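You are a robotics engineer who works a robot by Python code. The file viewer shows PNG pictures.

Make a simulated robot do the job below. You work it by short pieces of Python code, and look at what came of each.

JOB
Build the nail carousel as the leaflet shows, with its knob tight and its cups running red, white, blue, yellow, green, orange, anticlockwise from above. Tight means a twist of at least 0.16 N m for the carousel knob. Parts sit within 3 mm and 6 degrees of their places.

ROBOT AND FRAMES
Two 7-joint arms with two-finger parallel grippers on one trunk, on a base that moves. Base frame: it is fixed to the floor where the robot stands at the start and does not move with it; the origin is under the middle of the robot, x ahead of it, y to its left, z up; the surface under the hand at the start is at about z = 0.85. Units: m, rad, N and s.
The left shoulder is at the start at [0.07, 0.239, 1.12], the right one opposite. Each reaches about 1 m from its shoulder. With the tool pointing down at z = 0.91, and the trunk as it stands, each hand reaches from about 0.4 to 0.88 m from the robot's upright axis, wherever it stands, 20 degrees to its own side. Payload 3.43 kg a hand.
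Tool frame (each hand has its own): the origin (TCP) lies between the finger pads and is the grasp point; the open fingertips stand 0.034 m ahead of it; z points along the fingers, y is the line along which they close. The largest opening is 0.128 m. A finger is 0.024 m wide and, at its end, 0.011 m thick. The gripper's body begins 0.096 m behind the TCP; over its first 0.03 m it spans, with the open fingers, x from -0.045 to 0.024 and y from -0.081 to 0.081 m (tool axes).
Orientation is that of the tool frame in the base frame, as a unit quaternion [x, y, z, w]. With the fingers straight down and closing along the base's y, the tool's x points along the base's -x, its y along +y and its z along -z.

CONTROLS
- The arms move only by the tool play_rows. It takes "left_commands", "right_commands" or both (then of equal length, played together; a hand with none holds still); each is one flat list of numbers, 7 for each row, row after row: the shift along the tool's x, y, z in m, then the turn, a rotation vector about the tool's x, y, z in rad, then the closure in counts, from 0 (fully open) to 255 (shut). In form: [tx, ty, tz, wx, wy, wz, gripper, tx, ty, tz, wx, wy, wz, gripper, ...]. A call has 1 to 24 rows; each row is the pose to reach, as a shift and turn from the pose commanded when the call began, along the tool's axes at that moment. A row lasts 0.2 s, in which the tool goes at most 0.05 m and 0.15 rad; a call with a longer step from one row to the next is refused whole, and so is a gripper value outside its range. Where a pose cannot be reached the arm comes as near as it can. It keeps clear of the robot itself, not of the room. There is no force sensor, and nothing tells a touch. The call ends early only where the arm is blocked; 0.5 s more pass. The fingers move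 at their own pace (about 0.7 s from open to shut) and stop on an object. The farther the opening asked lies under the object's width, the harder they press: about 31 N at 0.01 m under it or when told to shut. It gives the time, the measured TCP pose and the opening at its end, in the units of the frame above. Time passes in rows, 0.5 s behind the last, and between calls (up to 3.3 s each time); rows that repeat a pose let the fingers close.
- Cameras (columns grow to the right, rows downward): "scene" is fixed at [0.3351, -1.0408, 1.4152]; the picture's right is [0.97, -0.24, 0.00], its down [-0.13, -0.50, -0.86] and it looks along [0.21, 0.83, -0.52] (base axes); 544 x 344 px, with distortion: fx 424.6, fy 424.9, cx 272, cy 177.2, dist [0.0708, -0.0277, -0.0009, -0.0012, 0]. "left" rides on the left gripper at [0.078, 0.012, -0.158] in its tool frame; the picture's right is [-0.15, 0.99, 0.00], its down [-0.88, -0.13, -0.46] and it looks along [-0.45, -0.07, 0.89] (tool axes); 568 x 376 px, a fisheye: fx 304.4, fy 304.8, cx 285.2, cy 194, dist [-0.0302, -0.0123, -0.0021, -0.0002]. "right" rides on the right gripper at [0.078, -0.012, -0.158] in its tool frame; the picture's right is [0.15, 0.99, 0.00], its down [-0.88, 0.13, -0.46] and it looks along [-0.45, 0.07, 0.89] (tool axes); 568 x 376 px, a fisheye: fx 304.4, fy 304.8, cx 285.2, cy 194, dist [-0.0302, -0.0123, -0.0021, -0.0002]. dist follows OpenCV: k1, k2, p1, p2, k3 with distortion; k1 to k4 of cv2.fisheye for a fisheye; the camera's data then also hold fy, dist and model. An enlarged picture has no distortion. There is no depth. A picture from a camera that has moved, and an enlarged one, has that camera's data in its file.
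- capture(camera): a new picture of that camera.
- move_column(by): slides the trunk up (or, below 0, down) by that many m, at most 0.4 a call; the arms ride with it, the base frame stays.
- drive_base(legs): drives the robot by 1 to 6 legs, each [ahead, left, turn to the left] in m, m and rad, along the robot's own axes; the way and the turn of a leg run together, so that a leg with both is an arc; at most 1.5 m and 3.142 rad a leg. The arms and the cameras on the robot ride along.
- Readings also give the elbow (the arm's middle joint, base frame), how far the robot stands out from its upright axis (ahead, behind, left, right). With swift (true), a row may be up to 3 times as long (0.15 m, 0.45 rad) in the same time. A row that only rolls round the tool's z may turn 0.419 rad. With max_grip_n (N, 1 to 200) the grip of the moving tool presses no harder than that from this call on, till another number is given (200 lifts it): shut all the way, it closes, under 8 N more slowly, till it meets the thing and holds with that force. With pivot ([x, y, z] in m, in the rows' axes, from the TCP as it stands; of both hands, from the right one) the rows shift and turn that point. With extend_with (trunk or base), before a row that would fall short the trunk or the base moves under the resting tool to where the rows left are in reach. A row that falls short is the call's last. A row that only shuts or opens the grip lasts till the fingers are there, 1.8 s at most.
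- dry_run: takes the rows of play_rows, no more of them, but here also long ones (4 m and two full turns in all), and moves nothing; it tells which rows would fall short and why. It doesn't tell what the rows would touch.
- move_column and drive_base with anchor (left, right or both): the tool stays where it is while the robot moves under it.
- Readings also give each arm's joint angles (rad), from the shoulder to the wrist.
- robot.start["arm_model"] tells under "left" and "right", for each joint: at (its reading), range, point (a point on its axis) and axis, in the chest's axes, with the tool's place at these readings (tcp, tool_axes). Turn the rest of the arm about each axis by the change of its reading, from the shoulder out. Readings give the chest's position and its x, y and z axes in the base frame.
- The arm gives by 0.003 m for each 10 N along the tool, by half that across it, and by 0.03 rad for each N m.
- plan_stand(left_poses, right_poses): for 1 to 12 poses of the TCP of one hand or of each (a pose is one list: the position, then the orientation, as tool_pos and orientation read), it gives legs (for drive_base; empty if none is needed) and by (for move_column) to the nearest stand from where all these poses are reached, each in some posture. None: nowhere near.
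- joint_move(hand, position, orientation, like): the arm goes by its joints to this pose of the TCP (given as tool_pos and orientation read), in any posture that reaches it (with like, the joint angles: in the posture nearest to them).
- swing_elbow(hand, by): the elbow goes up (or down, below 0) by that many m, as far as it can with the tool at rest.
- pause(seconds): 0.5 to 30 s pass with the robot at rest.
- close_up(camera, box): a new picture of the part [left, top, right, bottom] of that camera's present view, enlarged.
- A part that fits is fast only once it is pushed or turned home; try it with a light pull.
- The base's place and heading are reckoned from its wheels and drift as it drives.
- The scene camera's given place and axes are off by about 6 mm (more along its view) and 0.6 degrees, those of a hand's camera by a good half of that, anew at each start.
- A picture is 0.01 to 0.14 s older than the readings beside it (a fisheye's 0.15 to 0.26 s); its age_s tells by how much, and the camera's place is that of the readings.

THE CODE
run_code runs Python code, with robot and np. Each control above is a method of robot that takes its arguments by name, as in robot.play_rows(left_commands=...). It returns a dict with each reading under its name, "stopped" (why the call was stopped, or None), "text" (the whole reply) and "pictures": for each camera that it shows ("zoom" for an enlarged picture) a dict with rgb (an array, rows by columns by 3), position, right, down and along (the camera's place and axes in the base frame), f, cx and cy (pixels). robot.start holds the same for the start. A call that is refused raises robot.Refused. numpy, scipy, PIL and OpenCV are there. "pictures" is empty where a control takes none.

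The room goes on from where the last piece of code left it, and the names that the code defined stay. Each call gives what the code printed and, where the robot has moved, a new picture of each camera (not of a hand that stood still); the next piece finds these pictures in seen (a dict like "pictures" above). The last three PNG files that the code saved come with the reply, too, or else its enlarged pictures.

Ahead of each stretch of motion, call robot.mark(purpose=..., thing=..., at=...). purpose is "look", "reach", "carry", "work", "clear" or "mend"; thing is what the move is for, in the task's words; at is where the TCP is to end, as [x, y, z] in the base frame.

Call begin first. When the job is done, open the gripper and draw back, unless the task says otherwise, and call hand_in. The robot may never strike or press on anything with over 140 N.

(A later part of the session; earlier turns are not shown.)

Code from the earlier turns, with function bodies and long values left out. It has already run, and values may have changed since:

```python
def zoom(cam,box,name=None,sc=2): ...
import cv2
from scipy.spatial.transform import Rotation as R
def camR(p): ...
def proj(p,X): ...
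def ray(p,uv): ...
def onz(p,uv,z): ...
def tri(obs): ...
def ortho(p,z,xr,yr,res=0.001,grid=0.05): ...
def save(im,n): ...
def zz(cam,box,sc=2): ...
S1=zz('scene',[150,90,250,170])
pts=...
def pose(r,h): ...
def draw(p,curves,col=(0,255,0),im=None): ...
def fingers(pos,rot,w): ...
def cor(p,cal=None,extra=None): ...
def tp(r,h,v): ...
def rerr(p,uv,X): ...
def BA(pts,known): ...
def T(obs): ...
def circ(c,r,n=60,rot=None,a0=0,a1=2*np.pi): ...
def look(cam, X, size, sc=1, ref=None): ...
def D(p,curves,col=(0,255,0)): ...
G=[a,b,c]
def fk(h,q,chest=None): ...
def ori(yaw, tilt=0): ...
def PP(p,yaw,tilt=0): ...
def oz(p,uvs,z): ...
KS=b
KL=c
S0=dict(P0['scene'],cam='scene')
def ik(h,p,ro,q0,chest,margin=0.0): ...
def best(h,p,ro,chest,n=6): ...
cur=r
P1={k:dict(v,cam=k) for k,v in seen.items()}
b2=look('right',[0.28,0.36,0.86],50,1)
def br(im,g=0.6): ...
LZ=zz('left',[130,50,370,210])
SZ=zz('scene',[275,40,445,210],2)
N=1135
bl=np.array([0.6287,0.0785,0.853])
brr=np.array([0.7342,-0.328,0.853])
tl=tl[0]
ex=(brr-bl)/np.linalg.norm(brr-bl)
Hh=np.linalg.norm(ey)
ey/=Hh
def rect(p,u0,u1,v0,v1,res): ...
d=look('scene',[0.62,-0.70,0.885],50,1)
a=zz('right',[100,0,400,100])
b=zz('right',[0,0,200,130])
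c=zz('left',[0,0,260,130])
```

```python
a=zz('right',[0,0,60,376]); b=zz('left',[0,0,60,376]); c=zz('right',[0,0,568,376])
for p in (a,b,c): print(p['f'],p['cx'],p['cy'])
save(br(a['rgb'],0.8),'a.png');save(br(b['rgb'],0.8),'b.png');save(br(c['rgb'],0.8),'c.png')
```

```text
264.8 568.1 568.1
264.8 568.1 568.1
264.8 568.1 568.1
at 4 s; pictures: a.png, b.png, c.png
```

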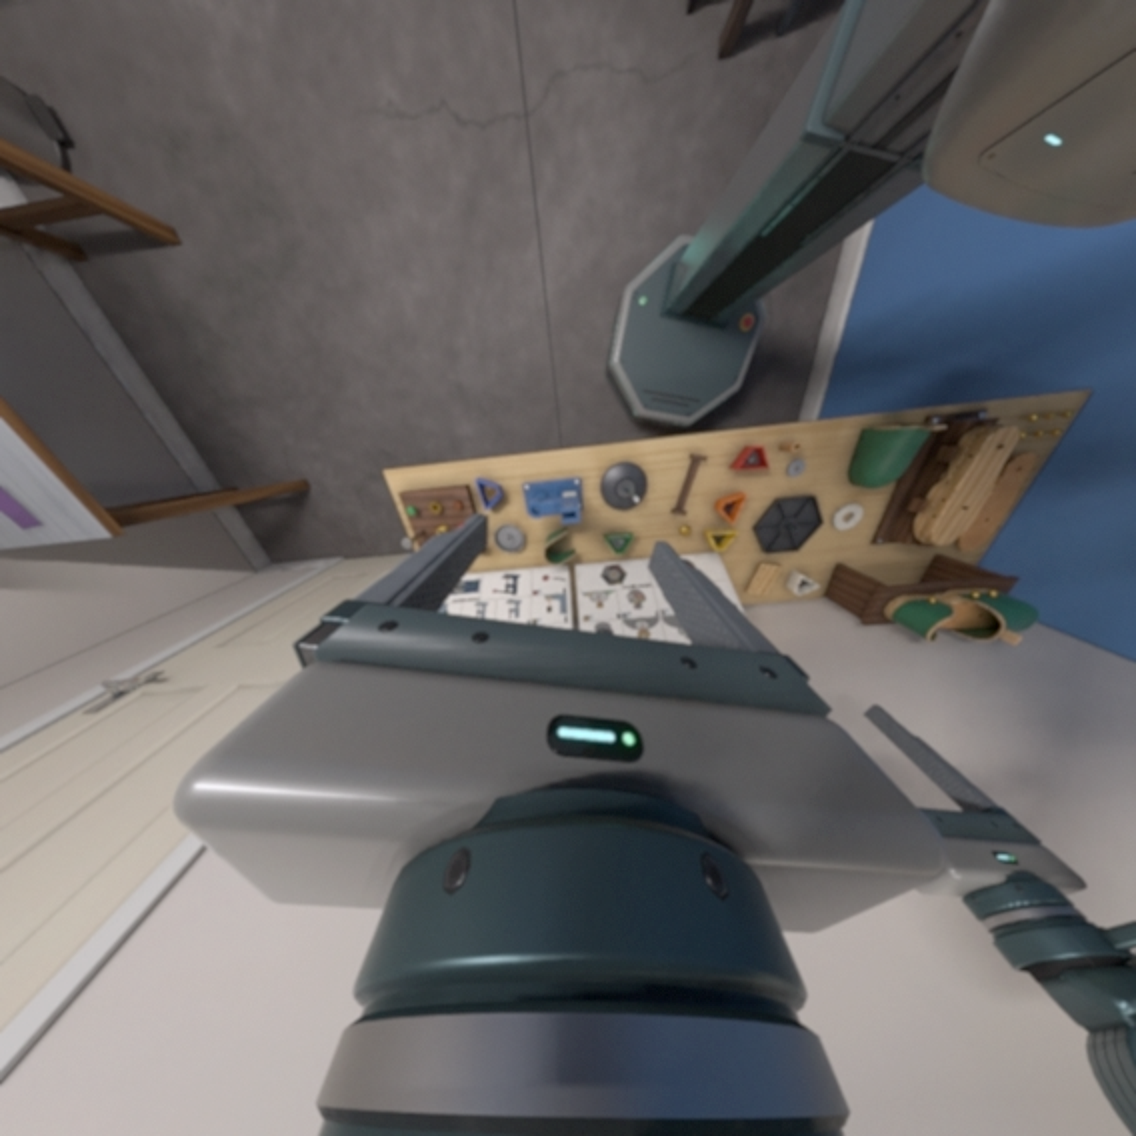

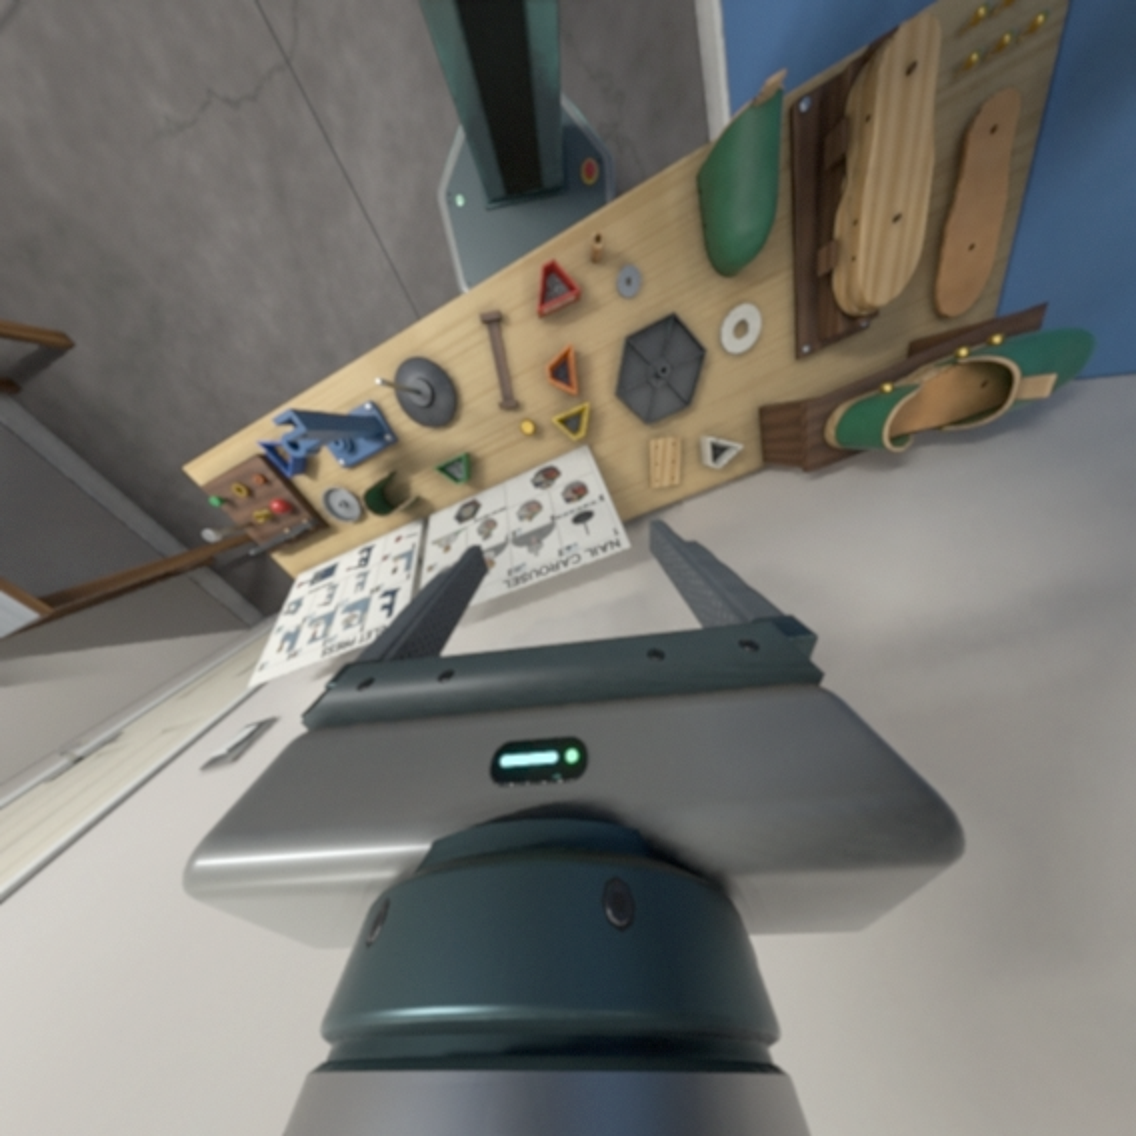

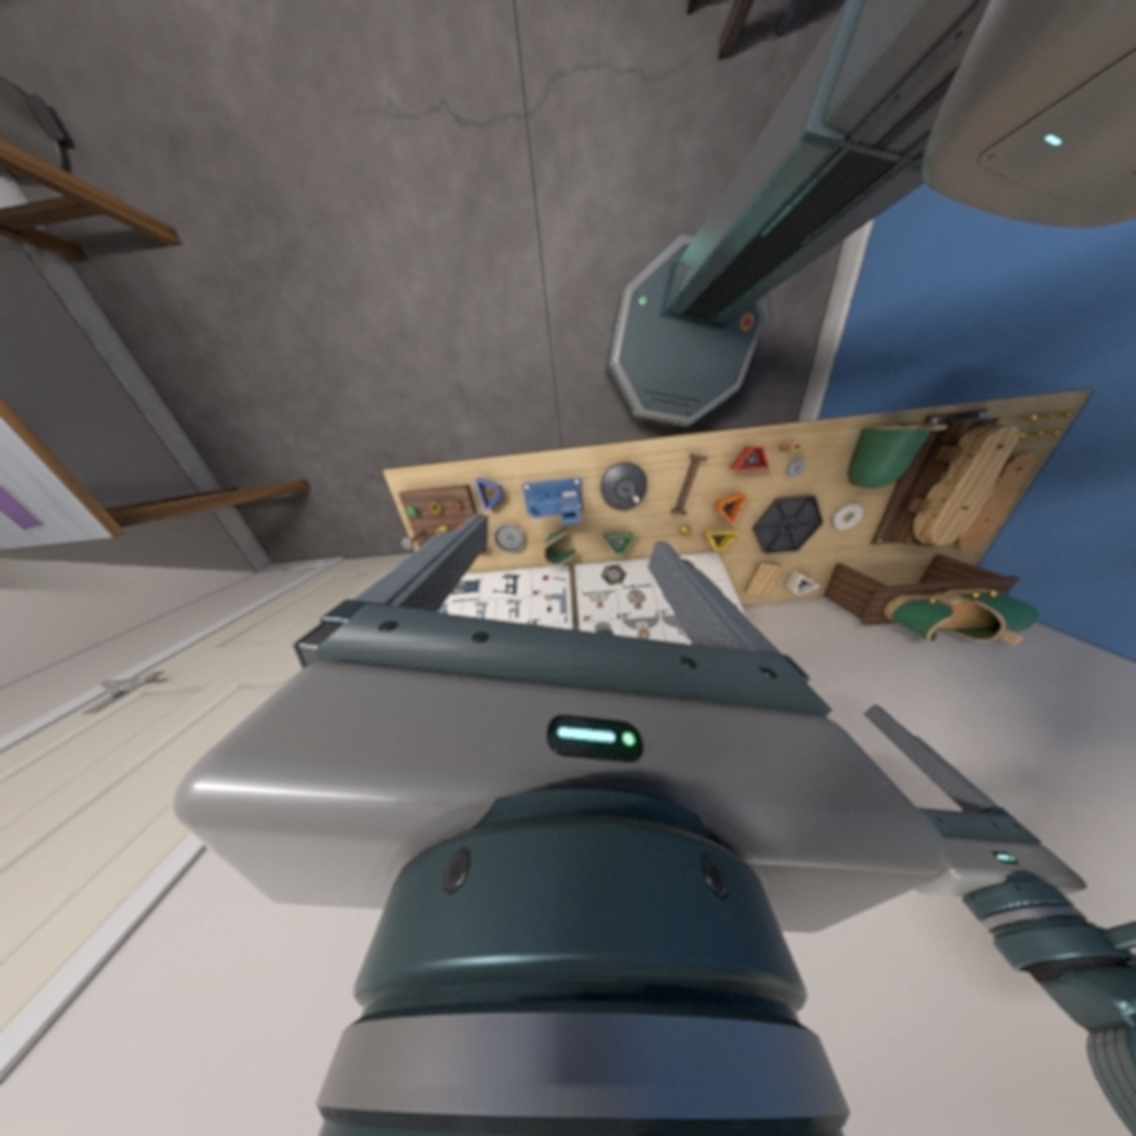

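```python
from scipy.spatial.transform import Slerp
print('legs',oz(c,[(305,487),(178,241),(82,258)],0.0),'top corner',oz(c,[(117,531),(0,400),(40,525)],0.8))
CMD={h:[np.array(cur[h+'_tool_pos']),ori(0),0.0] for h in ('left','right')}
LOG=[]
def cnt(w): return float(np.clip(255*(1-w/0.128),0,255))
def W(p,ro=None,w=None,v=0.045,b=0.04): return dict(p=np.array(p,float),r=ro,w=w,v=v,b=b)
def plan(h,wps,acc=0.018,wmax=0.135,start=None):
    p0,r0,g0=start or CMD[h]
    P=[p0];Rr=[r0];Gp=[g0];V=[];B=[0]
    for w in wps:
        P.append(w['p']);Rr.append(Rr[-1] if w['r'] is None else w['r']);Gp.append(Gp[-1] if w['w'] is None else cnt(w['w']));V.append(w['v']);B.append(w['b'])
    n=len(wps); P=np.array(P); L=np.linalg.norm(np.diff(P,axis=0),axis=1)
    t=np.linspace(0,n,n*200+1); lin=lambda A,t:np.array([np.interp(t,np.arange(n+1),A[:,k]) for k in range(A.shape[1])]).T
    X=lin(P,t); Q=Slerp(np.arange(n+1),R.concatenate(Rr))(t); G=np.interp(t,np.arange(n+1),Gp)
    for i in range(1,n):
        d=min(B[i],L[i-1]*0.5,L[i]*0.5)
        if d<1e-5: continue
        t0=i-d/L[i-1]; t1=i+d/L[i]; m=(t>=t0)&(t<=t1)
        u=np.where(t[m]<i,0.5*(t[m]-t0)/(i-t0),0.5+0.5*(t[m]-i)/(t1-i))[:,None]
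        a,c_=lin(P,np.array([t0,t1])); X[m]=(1-u)**2*a+2*u*(1-u)*P[i]+u**2*c_
    dp=np.linalg.norm(np.diff(X,axis=0),axis=1); dr=(Q[1:]*Q[:-1].inv()).magnitude()
    ds=np.maximum(np.maximum(dp,dr*0.045/wmax),1e-7)
    vm=np.array(V)[np.minimum(t[:-1].astype(int),n-1)]
    v=np.minimum(0.045,vm*ds/np.maximum(dp,1e-9)); v=np.r_[0,np.minimum(v[1:],v[:-1]),0]
    for i in range(len(ds)): v[i+1]=min(v[i+1],np.sqrt(v[i]**2+2*acc*ds[i]))
    for i in range(len(ds)-1,-1,-1): v[i]=min(v[i],np.sqrt(v[i+1]**2+2*acc*ds[i]))
    tt=np.r_[0,np.cumsum(2*ds/np.maximum(v[1:]+v[:-1],1e-9))]
    N=max(1,int(np.ceil(tt[-1]))); idx=np.interp(np.linspace(0,tt[-1],N+1)[1:],tt,t)
    Xs=np.array([np.interp(idx,t,X[:,k]) for k in range(3)]).T; Qs=Slerp(np.arange(n+1),R.concatenate(Rr))(np.clip(idx,0,n)); Gs=np.interp(idx,t,G)
    return [(Xs[i],Qs[i],Gs[i]) for i in range(N)]
def rows(h,seq):
    p0,r0,_=CMD[h]; out=[]
    for p,r,g in seq: out+=list(r0.inv().apply(p-p0))+list((r0.inv()*r).as_rotvec())+[float(np.clip(round(g),0,255))]
    return [float(x) for x in out]
def play(left=None,right=None,quiet=False,**kw):
    global cur
    S={h:list(s) for h,s in (('left',left),('right',right)) if s}
    n=max(len(s) for s in S.values())
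    for h in S: S[h]+=[S[h][-1]]*(n-len(S[h]))
    k=int(np.ceil(n/24)); m=int(np.ceil(n/k))
    for i in range(0,n,m):
        r=robot.play_rows(**{h+'_commands':rows(h,s[i:i+m]) for h,s in S.items()},**kw); cur=r
        for h,s in S.items(): CMD[h]=list(s[i:i+m][-1])
        LOG.append((r['clock'],{h:list(CMD[h]) for h in CMD},{k_:v for k_,v in r.items() if k_!='pictures'}))
        if r['stopped']: print('STOPPED',r['stopped'],r['text']); break
    if not quiet:
        ex=[l for l in r['text'].split('\n') if not any(l.startswith(a) for a in ('clock','left_','right_','trunk','robot x','stands','chest'))]
        if ex: print(ex)
        for h in S:
            p,ro=pose(r,h); print(h,'rows',n,'at',p,'err mm',((p-CMD[h][0])*1e3).round(1),'rot',((ro*CMD[h][1].inv()).as_rotvec()*1e3).round(0),'w',r[h+'_grip_width'],'q',r[h+'_joint angles'],'chest z',r['chest position'][2])
    return r
def dry(h,seq):
    s=seq if len(seq)<=24 else [seq[i] for i in np.linspace(0,len(seq)-1,24).astype(int)]
    print(h,len(seq),robot.dry_run(**{h+'_commands':rows(h,s)})['text'])
sq=plan('right',[W([0.46,-0.55,1.36],R.from_euler('x',-25,degrees=True)*ori(-35))])
dry('right',sq)
print((R.from_euler('x',-25,degrees=True)*ori(-35)).apply([-0.45,0.07,0.89]))
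```

```text
legs [[ 0.8875 -1.863   0.    ]
 [-0.0674 -2.0895  0.    ]
 [ 0.0463 -2.5118  0.    ]] top corner [[ 0.8577 -1.7273  0.8   ]
 [ 0.5258 -1.8059  0.8   ]
 [ 0.8719 -1.9466  0.8   ]]
right 9 every row is in reach
[ 0.4088 -0.5581 -0.7218]
at 4 s; pictures: scene
```

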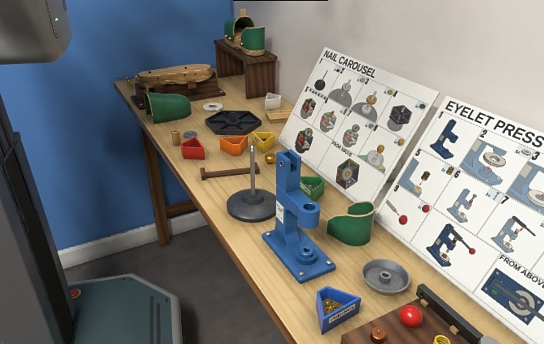

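```python
robot.mark(purpose='look',thing='ball race of the nail carousel',at=[0.46,-0.55,1.36])
play(right=sq)
a=zz('right',[0,0,568,376]); save(a['rgb'],'a.png')
```

```text
["right joints allow a turn about the tool's z of: [1.92, -4.189]"]
right rows 9 at [ 0.4578 -0.5475  1.3614] err mm [-2.2  2.5  1.4] rot [1. 0. 1.] w 0.1278 q [-0.124, 2.334, 0.117, 1.979, 1.866, -1.438, 1.091] chest z 1.3688
at 7 s; pictures: scene, right, a.png
```

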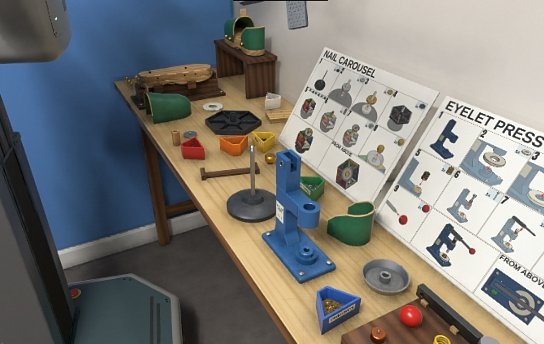

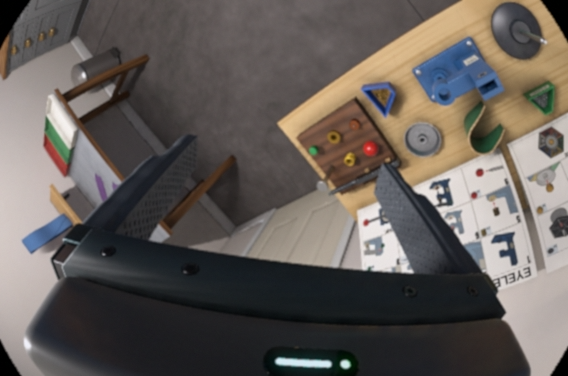

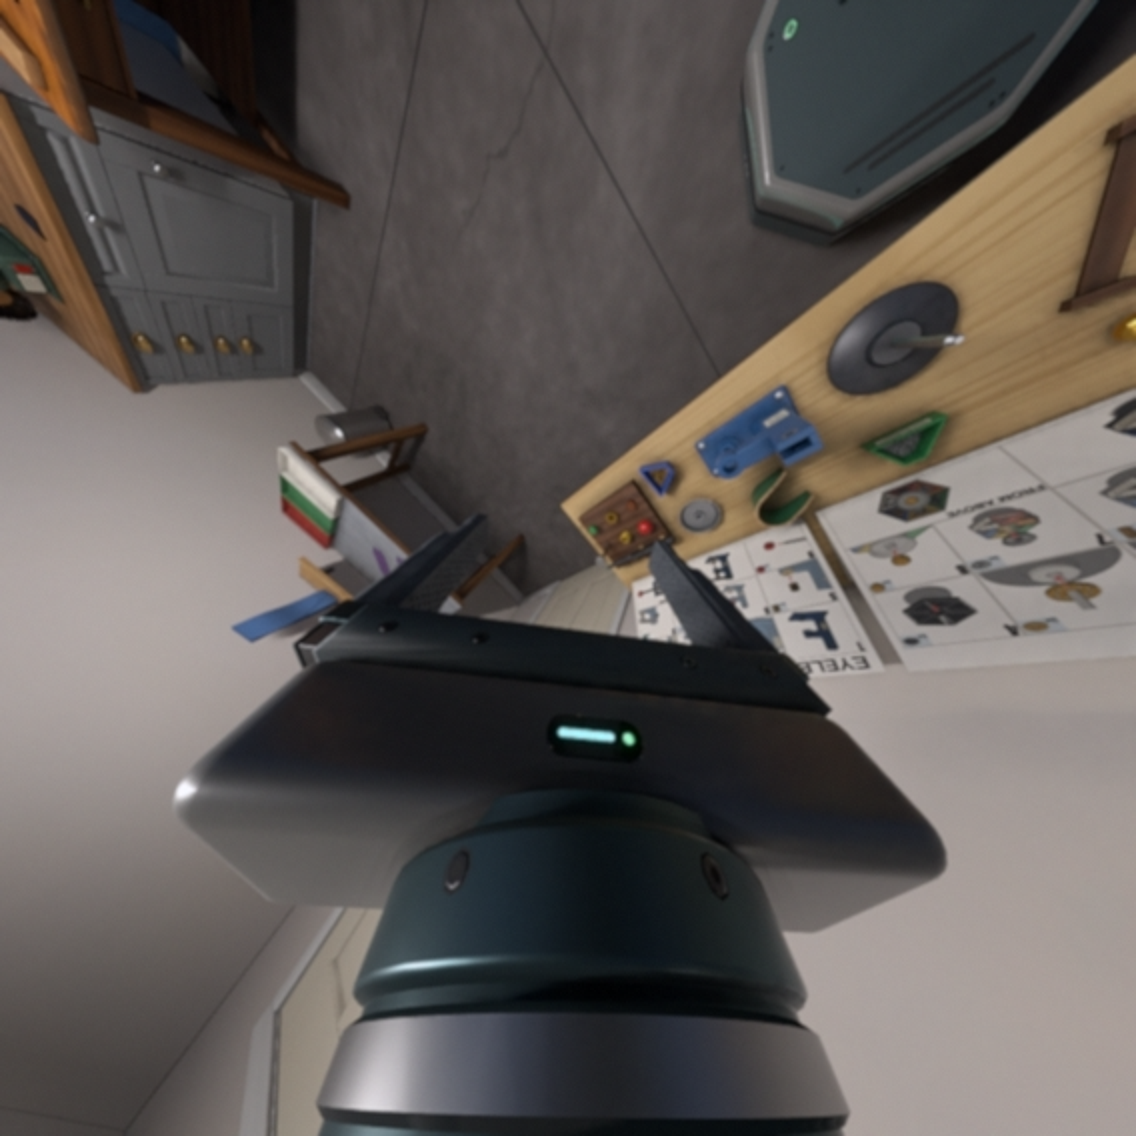

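```python
a=zz('right',[40,90,130,240]); b=zz('right',[0,0,110,110]); c=zz('right',[70,150,120,215])
save(br(a['rgb'],0.8),'a.png');save(br(b['rgb'],0.8),'b.png');save(br(c['rgb'],0.8),'c.png')
```

```text
at 7 s; pictures: a.png, b.png, c.png
```

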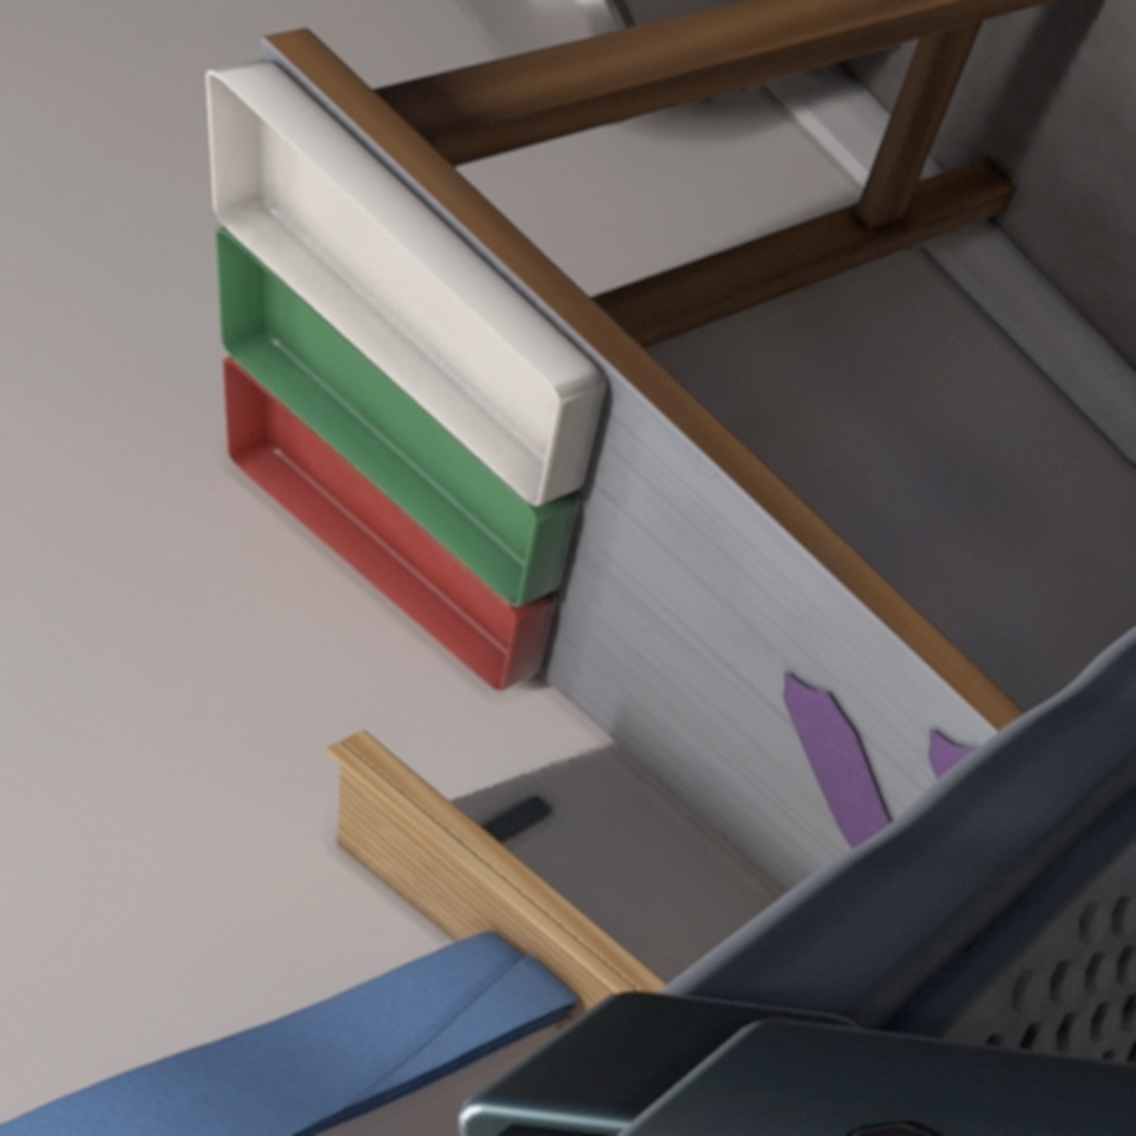

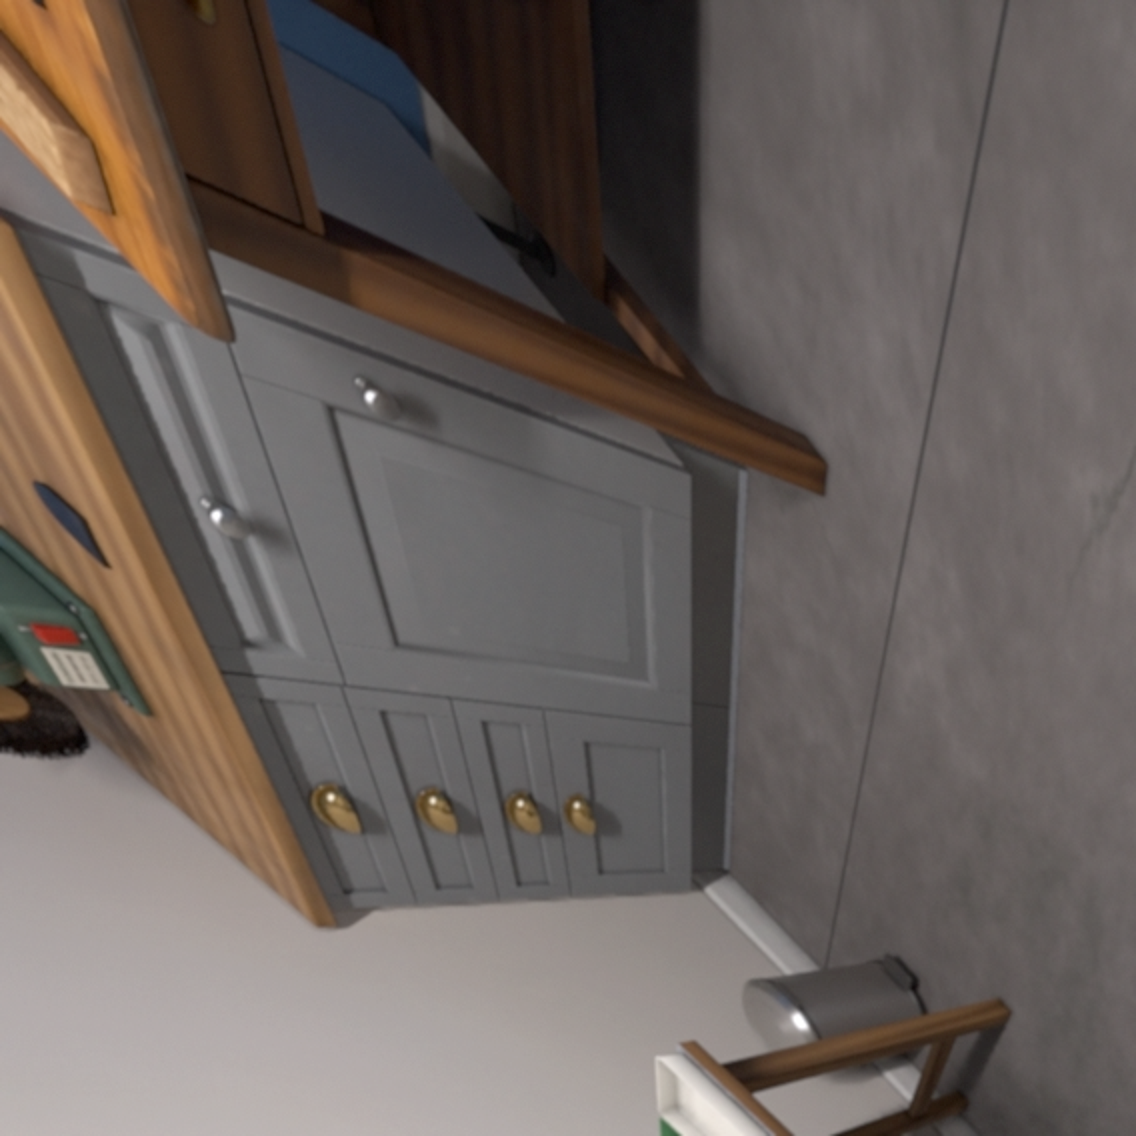

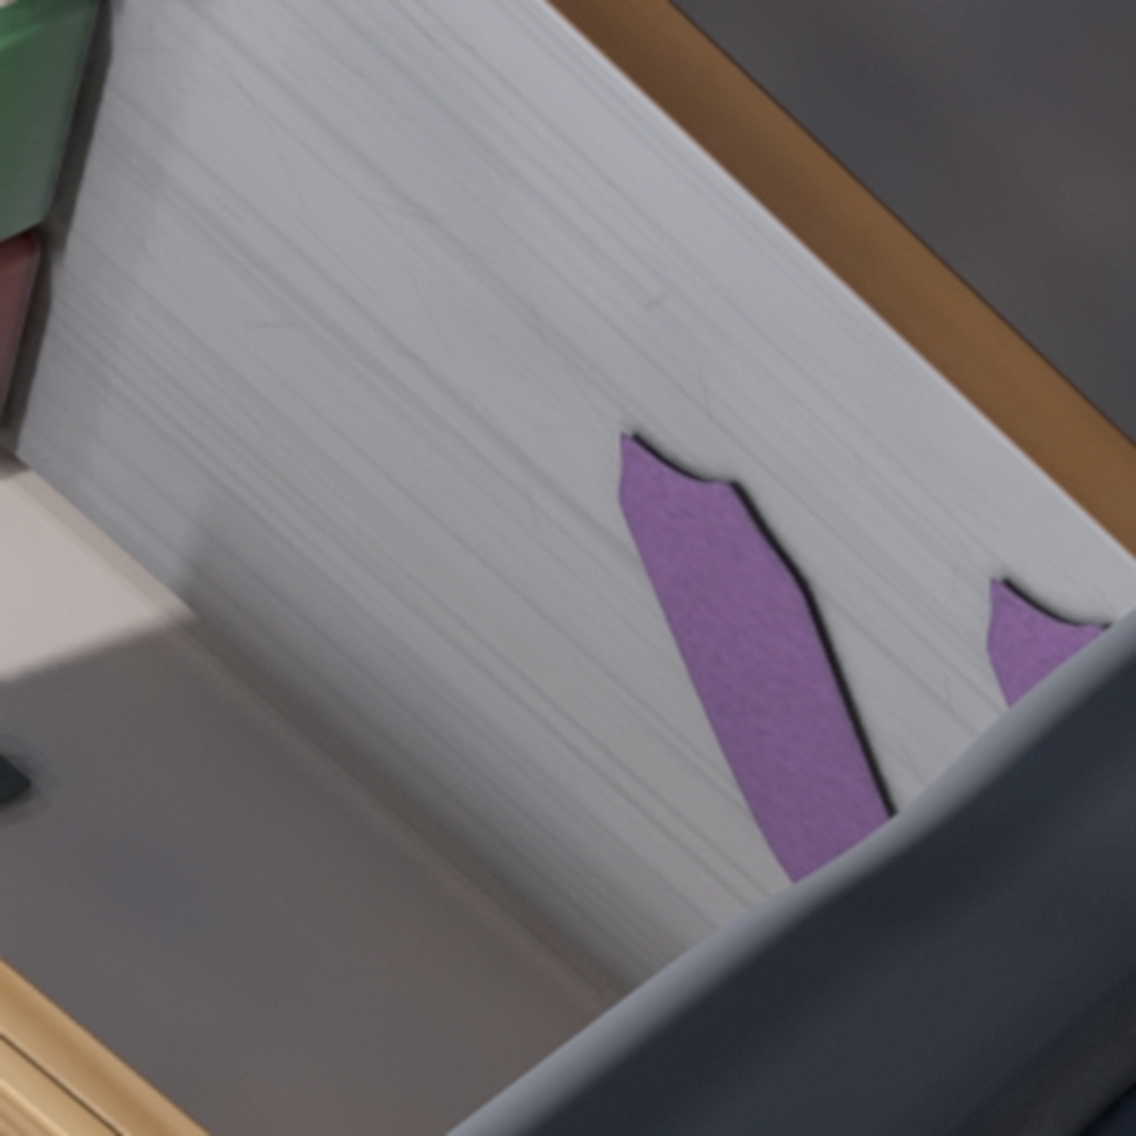

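```python
print('wall (baseboard foot)',oz(S0,[(62,270),(150,244),(200,229)],0.0))
print('table left end',oz(S0,[(114,82)],0.85), oz(P1['right'],[(565,70)],0.85))
def simq(h,seq,q0=None,chest=None):
    q=np.array(cur[h+'_joint angles']) if q0 is None else q0; ch=np.array(cur['chest position']) if chest is None else chest
    out=[]
    for p,r,g in seq:
        q,e=ik(h,p,r,q,ch,0.02); out.append((q,e,fk(h,q,ch)[2][3]))
    return out
sq=plan('left',[W([0.45,0.33,1.26],ori(0),0.075)])
dry('left',sq)
for q,e,el in simq('left',sq)[::2]: print(q.round(2),round(e,3),el.round(2))
```

```text
wall (baseboard foot) [[-0.2551  0.6654  0.    ]
 [ 0.1403  0.7569  0.    ]
 [ 0.3993  0.8192  0.    ]]
table left end [0.1199 0.7628 0.85  ] [0.1286 0.5367 0.85  ]
left 12 every row is in reach
[ 1.73  0.17 -1.21  1.18  1.58 -1.99  1.05] 0.0 [0.49 0.28 1.45]
[ 1.69  0.32 -1.21  1.44  1.64 -1.99  1.15] 0.0 [0.48 0.35 1.43]
[ 1.65  0.51 -1.18  1.71  1.71 -1.99  1.24] 0.0 [0.46 0.42 1.41]
[ 1.6   0.7  -1.15  1.92  1.76 -1.98  1.27] 0.0 [0.42 0.49 1.39]
[ 1.55  0.9  -1.11  2.1   1.8  -1.96  1.24] 0.0 [0.36 0.56 1.38]
[ 1.51  1.06 -1.09  2.2   1.81 -1.94  1.18] 0.0 [0.31 0.6  1.37]
at 7 s; pictures: scene
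```

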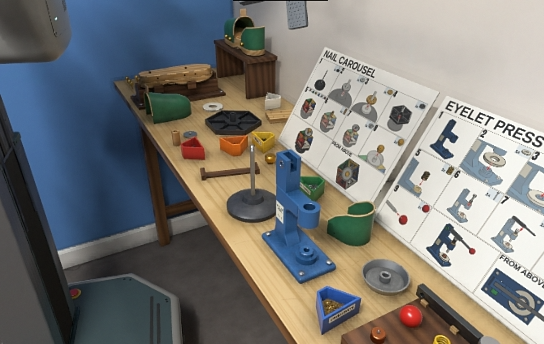

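```python
robot.mark(purpose='look',thing='ball race of the nail carousel',at=[0.45,0.33,1.26])
play(left=sq)
a=zz('left',[0,0,568,376]); save(a['rgb'],'a.png')
b=zz('left',[300,0,568,240]); save(br(b['rgb'],0.8),'b.png')
```

```text
["left joints allow a turn about the tool's z of: [4.189, -1.92]"]
left rows 12 at [0.4461 0.3325 1.261 ] err mm [-3.9  2.5  1. ] rot [-4. -2.  0.] w 0.0751 q [1.834, 1.14, -1.482, 2.225, 1.859, -1.756, 1.117] chest z 1.3672
at 11 s; pictures: scene, left, a.png, b.png
```

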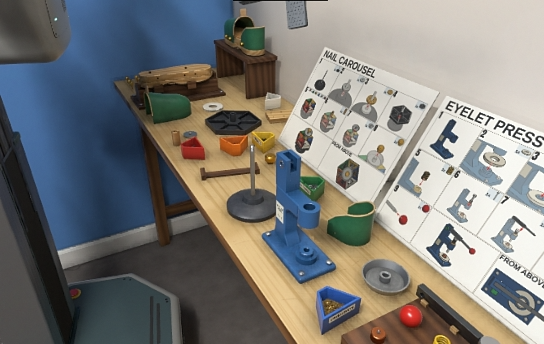

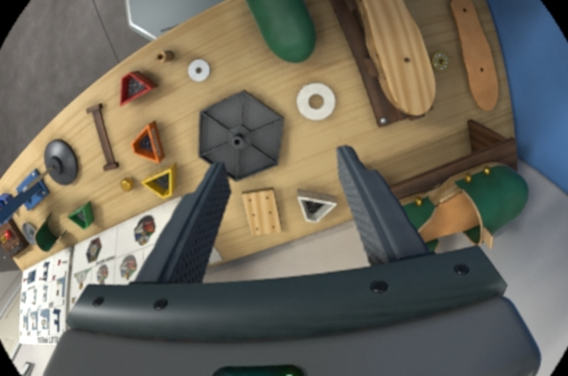

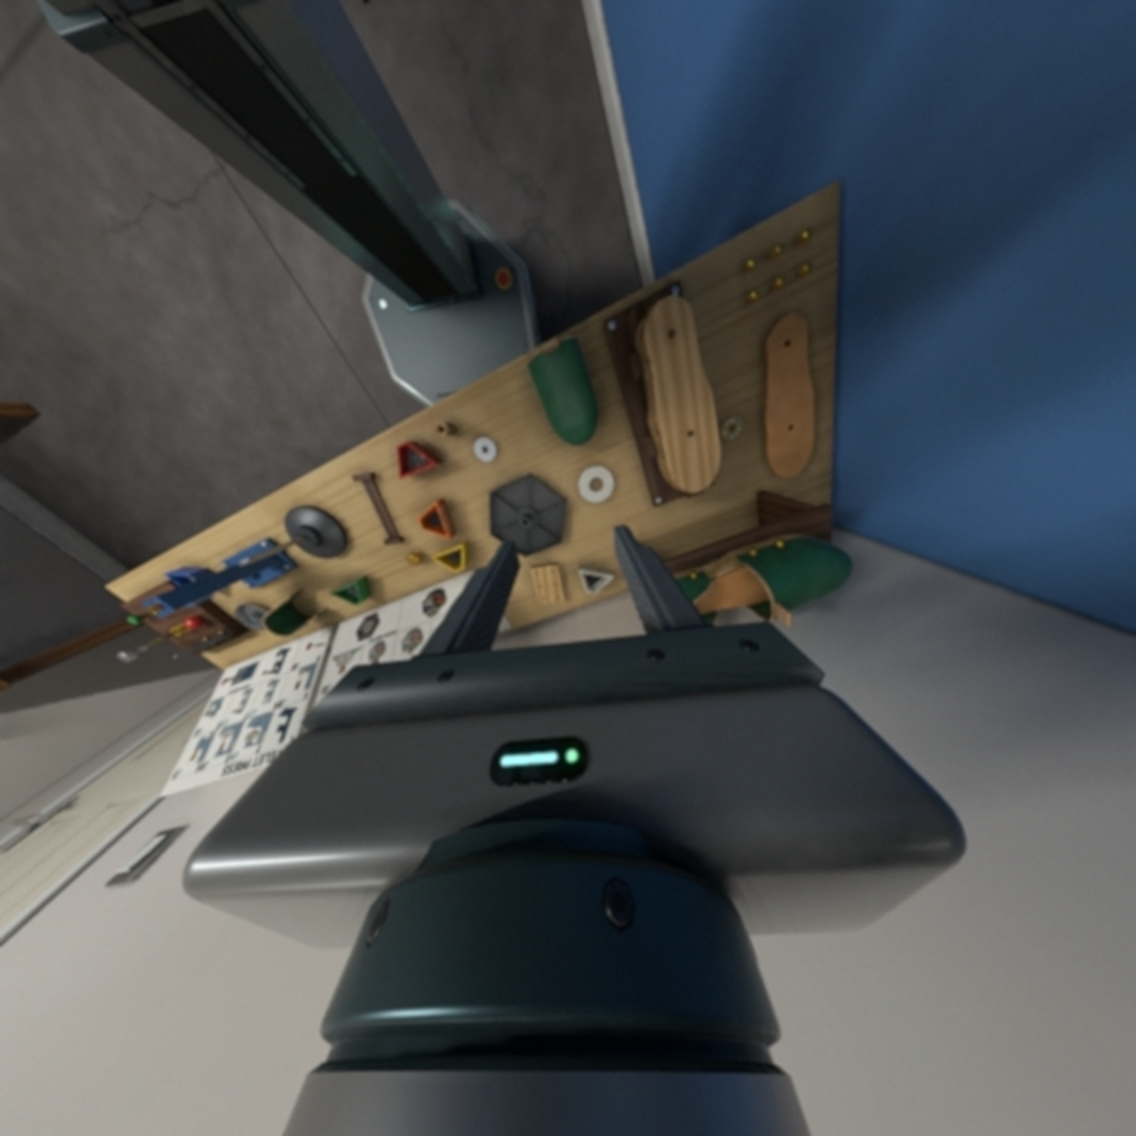

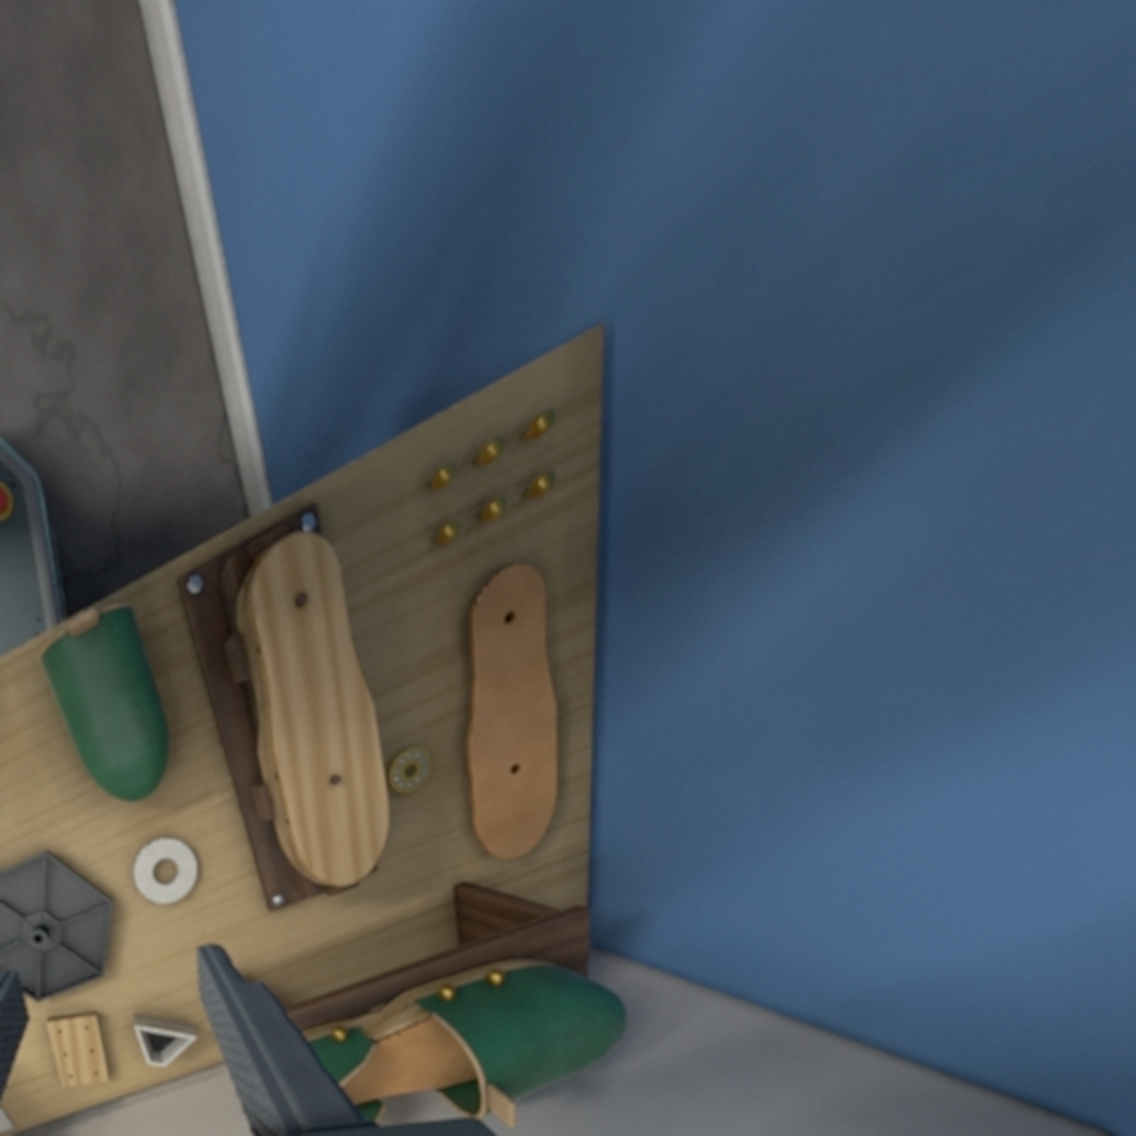

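```python
P2=dict(seen['left'],cam='left')
LA=zz('left',[350,0,520,150]); LB=zz('left',[110,35,290,205]); LC=zz('left',[415,35,465,85],1)
save(LA['rgb'],'a.png');save(LB['rgb'],'b.png');save(LC['rgb'],'c.png')
p,ro=pose(cur,'left'); print(ro.inv().apply(P2['position']-p), CMD['left'][1].inv().apply(P2['position']-CMD['left'][0]))
print(cur['left_elbow'])
```

```text
[ 0.077   0.0108 -0.1571] [ 0.0812  0.0139 -0.1579]
[0.2711, 0.6165, 1.427]
at 11 s; pictures: a.png, b.png, c.png
```

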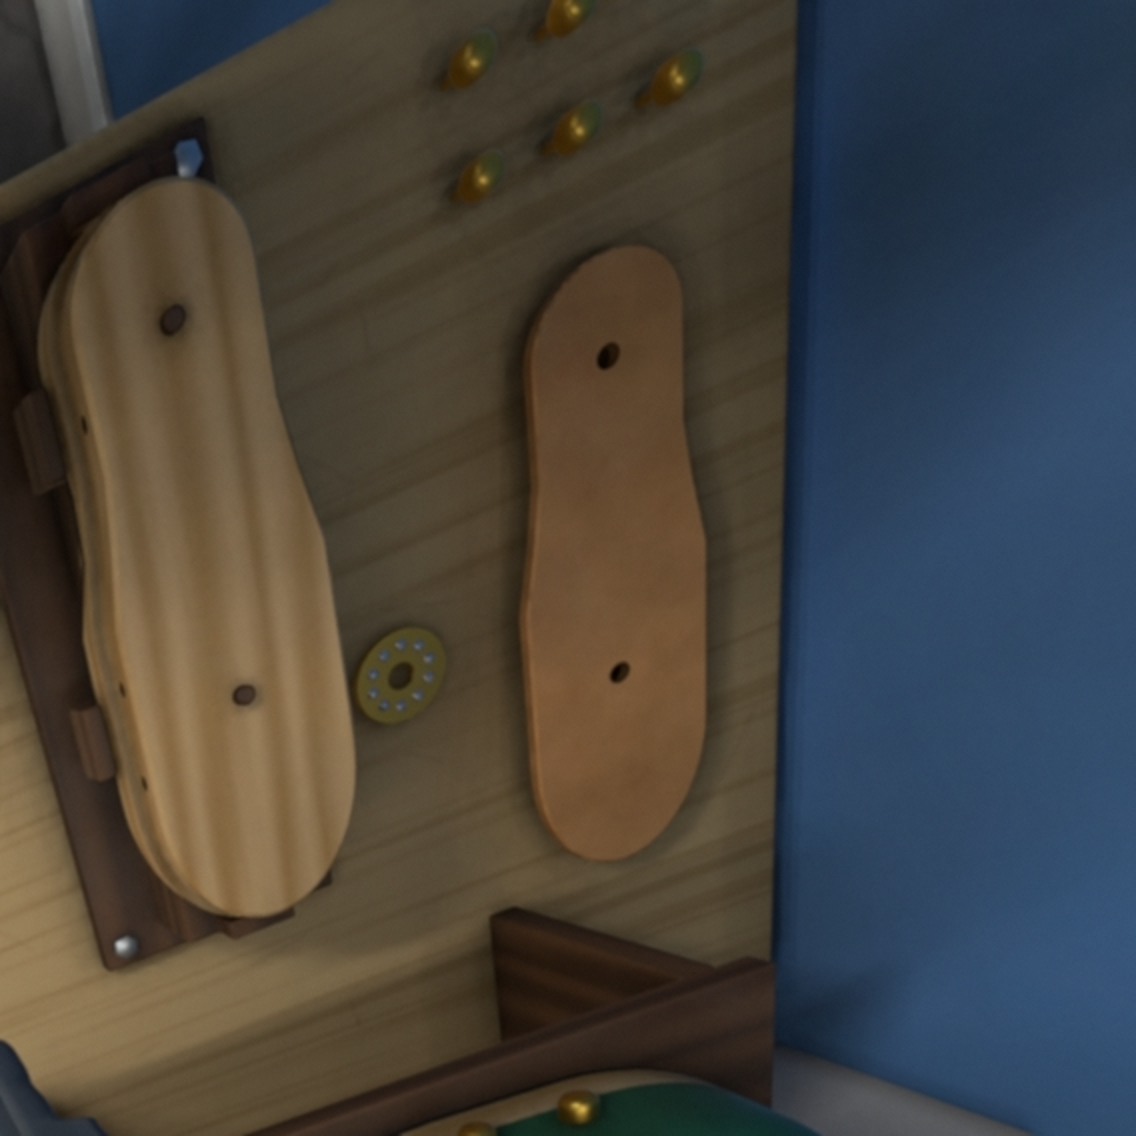

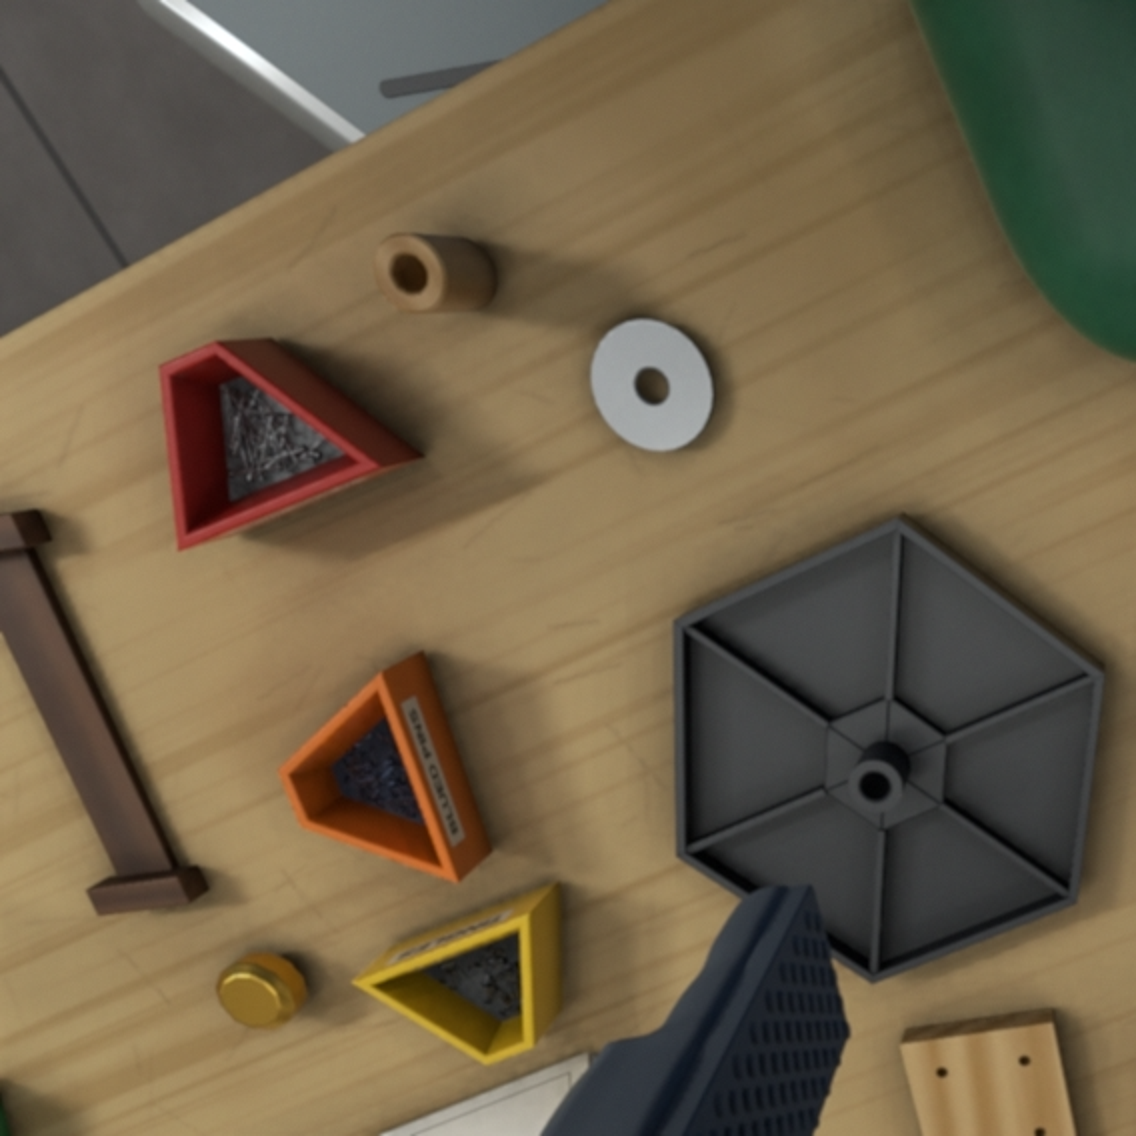

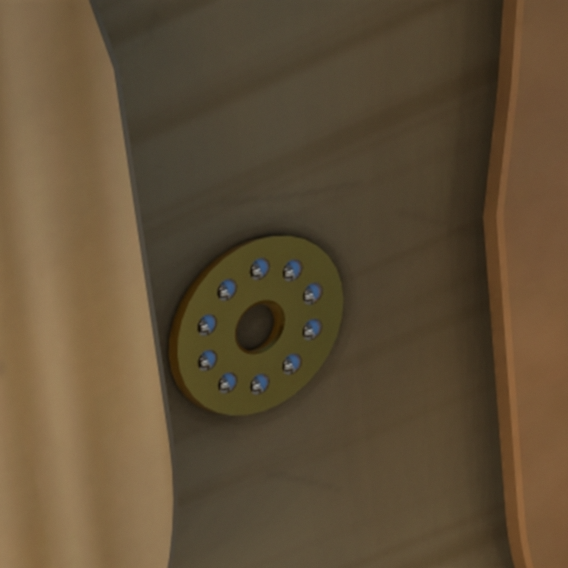

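```python
for k,uv in {'sleeve':(408,273),'washer':(652,386),'hub':(875,786),'redA':(218,341),'redB':(161,367),'redC':(179,549),'redD':(381,465),'orA':(383,672),'orB':(279,773),'orC':(300,824),'orD':(457,883),'trayA':(901,514),'trayB':(675,620),'trayC':(1105,671)}.items():
    X=T(pts[k])[0]; print(k,(rerr(cor(LB),uv,X)*1e3).round(1)); pts[k].append((LB,uv))
pts['knob']=[(KS,(562,244)),(KL,(289,302)),(LB,(252,992))]
TA=np.radians(14.4); U=np.array([np.cos(TA),np.sin(TA),0]); V=np.array([-np.sin(TA),np.cos(TA),0])
def uvz(X): X=np.array(X); return np.stack([X@U,X@V,X[...,2]],-1)
RACE=oz(LC,(260,326),0.857); print('race',RACE,uvz(RACE))
# earlier left view (before this move) for heights
L1h=dict(P1['left']); 
Sj=zz('scene',[105,45,225,125]); Ss=zz('scene',[195,5,315,130])
for n,o in {'peg toe':[(LA,(244,694)),(Sj,(718,190))],'peg heel':[(LA,(173,319)),(Sj,(414,233))],'bolt':[(LA,(125,946)),(Sj,(1024,396))],'stool top far':[(LA,(752,958)),(Ss,(314,192))],'shoe tack':[(LA,(578,1108)),(Ss,(382,172))]}.items():
    X,e=T(o); print(n,X,uvz(X),e)
print('sole far edge',uvz(oz(LA,[(352,760),(325,540),(275,400),(260,915)],0.955)))
print('jig base far corner',uvz(oz(LA,[(330,882),(203,118)],0.86)))
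print('insole near edge',uvz(oz(LA,[(520,620),(527,370),(535,790),(600,858)],0.865)))
print('table end',uvz(oz(LA,[(797,20),(772,940)],0.852)))
print('shoe top',uvz(oz(Ss,[(478,22)],1.13)))
```

```text
sleeve [ 3.3 -1.5  0.4]
washer [ 3.2 -1.   0.3]
hub [ 3.4 -2.8  1.5]
redA [ 3.2 -1.4  0.6]
redB [ 2.7 -1.8  0.9]
redC [ 3.4 -1.1  0.9]
redD [ 3.6 -2.   1.1]
orA [ 3.4 -1.6  1.4]
orB [ 3.1 -1.1  1.3]
orC [ 3.8 -0.8  1.4]
orD [3.2 0.5 0.7]
trayA [ 5.1 -3.7  1.1]
trayB [ 4.  -1.   0.9]
trayC [ 4.6 -2.8  1.1]
race [0.4052 0.6478 0.857 ] [0.5536 0.5267 0.857 ]
peg toe [0.3979 0.5294 0.9619] [0.5171 0.4138 0.9619] [0.002, 0.002]
peg heel [0.2738 0.4971 0.9626] [0.3888 0.4134 0.9626] [0.0012, 0.0012]
bolt [0.5196 0.5111 0.867 ] [0.6304 0.3659 0.867 ] [0.0022, 0.0022]
stool top far [0.5264 0.7246 1.0049] [0.69   0.571  1.0049] [0.0044, 0.0044]
shoe tack [0.5673 0.6446 1.035 ] [0.7098 0.4833 1.035 ] [0.0024, 0.0024]
sole far edge [[0.5588 0.4541 0.955 ]
 [0.4751 0.456  0.955 ]
 [0.424  0.446  0.955 ]
 [0.6084 0.4064 0.955 ]]
jig base far corner [[0.6393 0.4775 0.86  ]
 [0.3176 0.4771 0.86  ]]
insole near edge [[0.5496 0.5776 0.865 ]
 [0.452  0.5877 0.865 ]
 [0.6315 0.5788 0.865 ]
 [0.6796 0.6078 0.865 ]]
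table end [[0.3788 0.7017 0.852 ]
 [0.7684 0.7024 0.852 ]]
shoe top [0.784 0.473 1.13 ]
at 11 s; pictures: 136_zoom.png, 137_zoom.png
```

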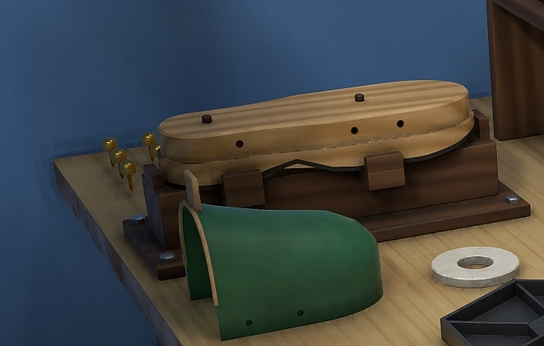

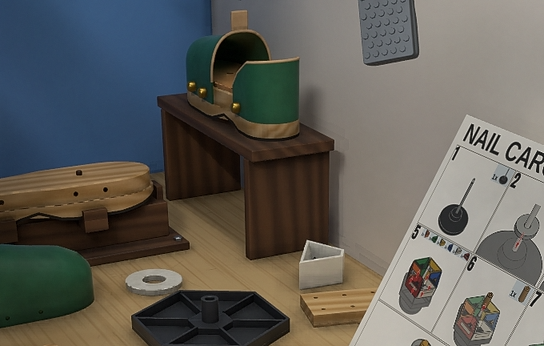

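```python
pts['grnA']=[(G[0],(562,383)),(G[1],(174,267)),(G[2],(734-568,305))]
pts['grnB']=[(G[0],(767,178)),(G[1],(295,432)),(G[2],(950-568,438))]
Wl,Wr=dict(d),dict(e) if False else None
```

```text
at 11 s; pictures: none, as the robot has not moved
```

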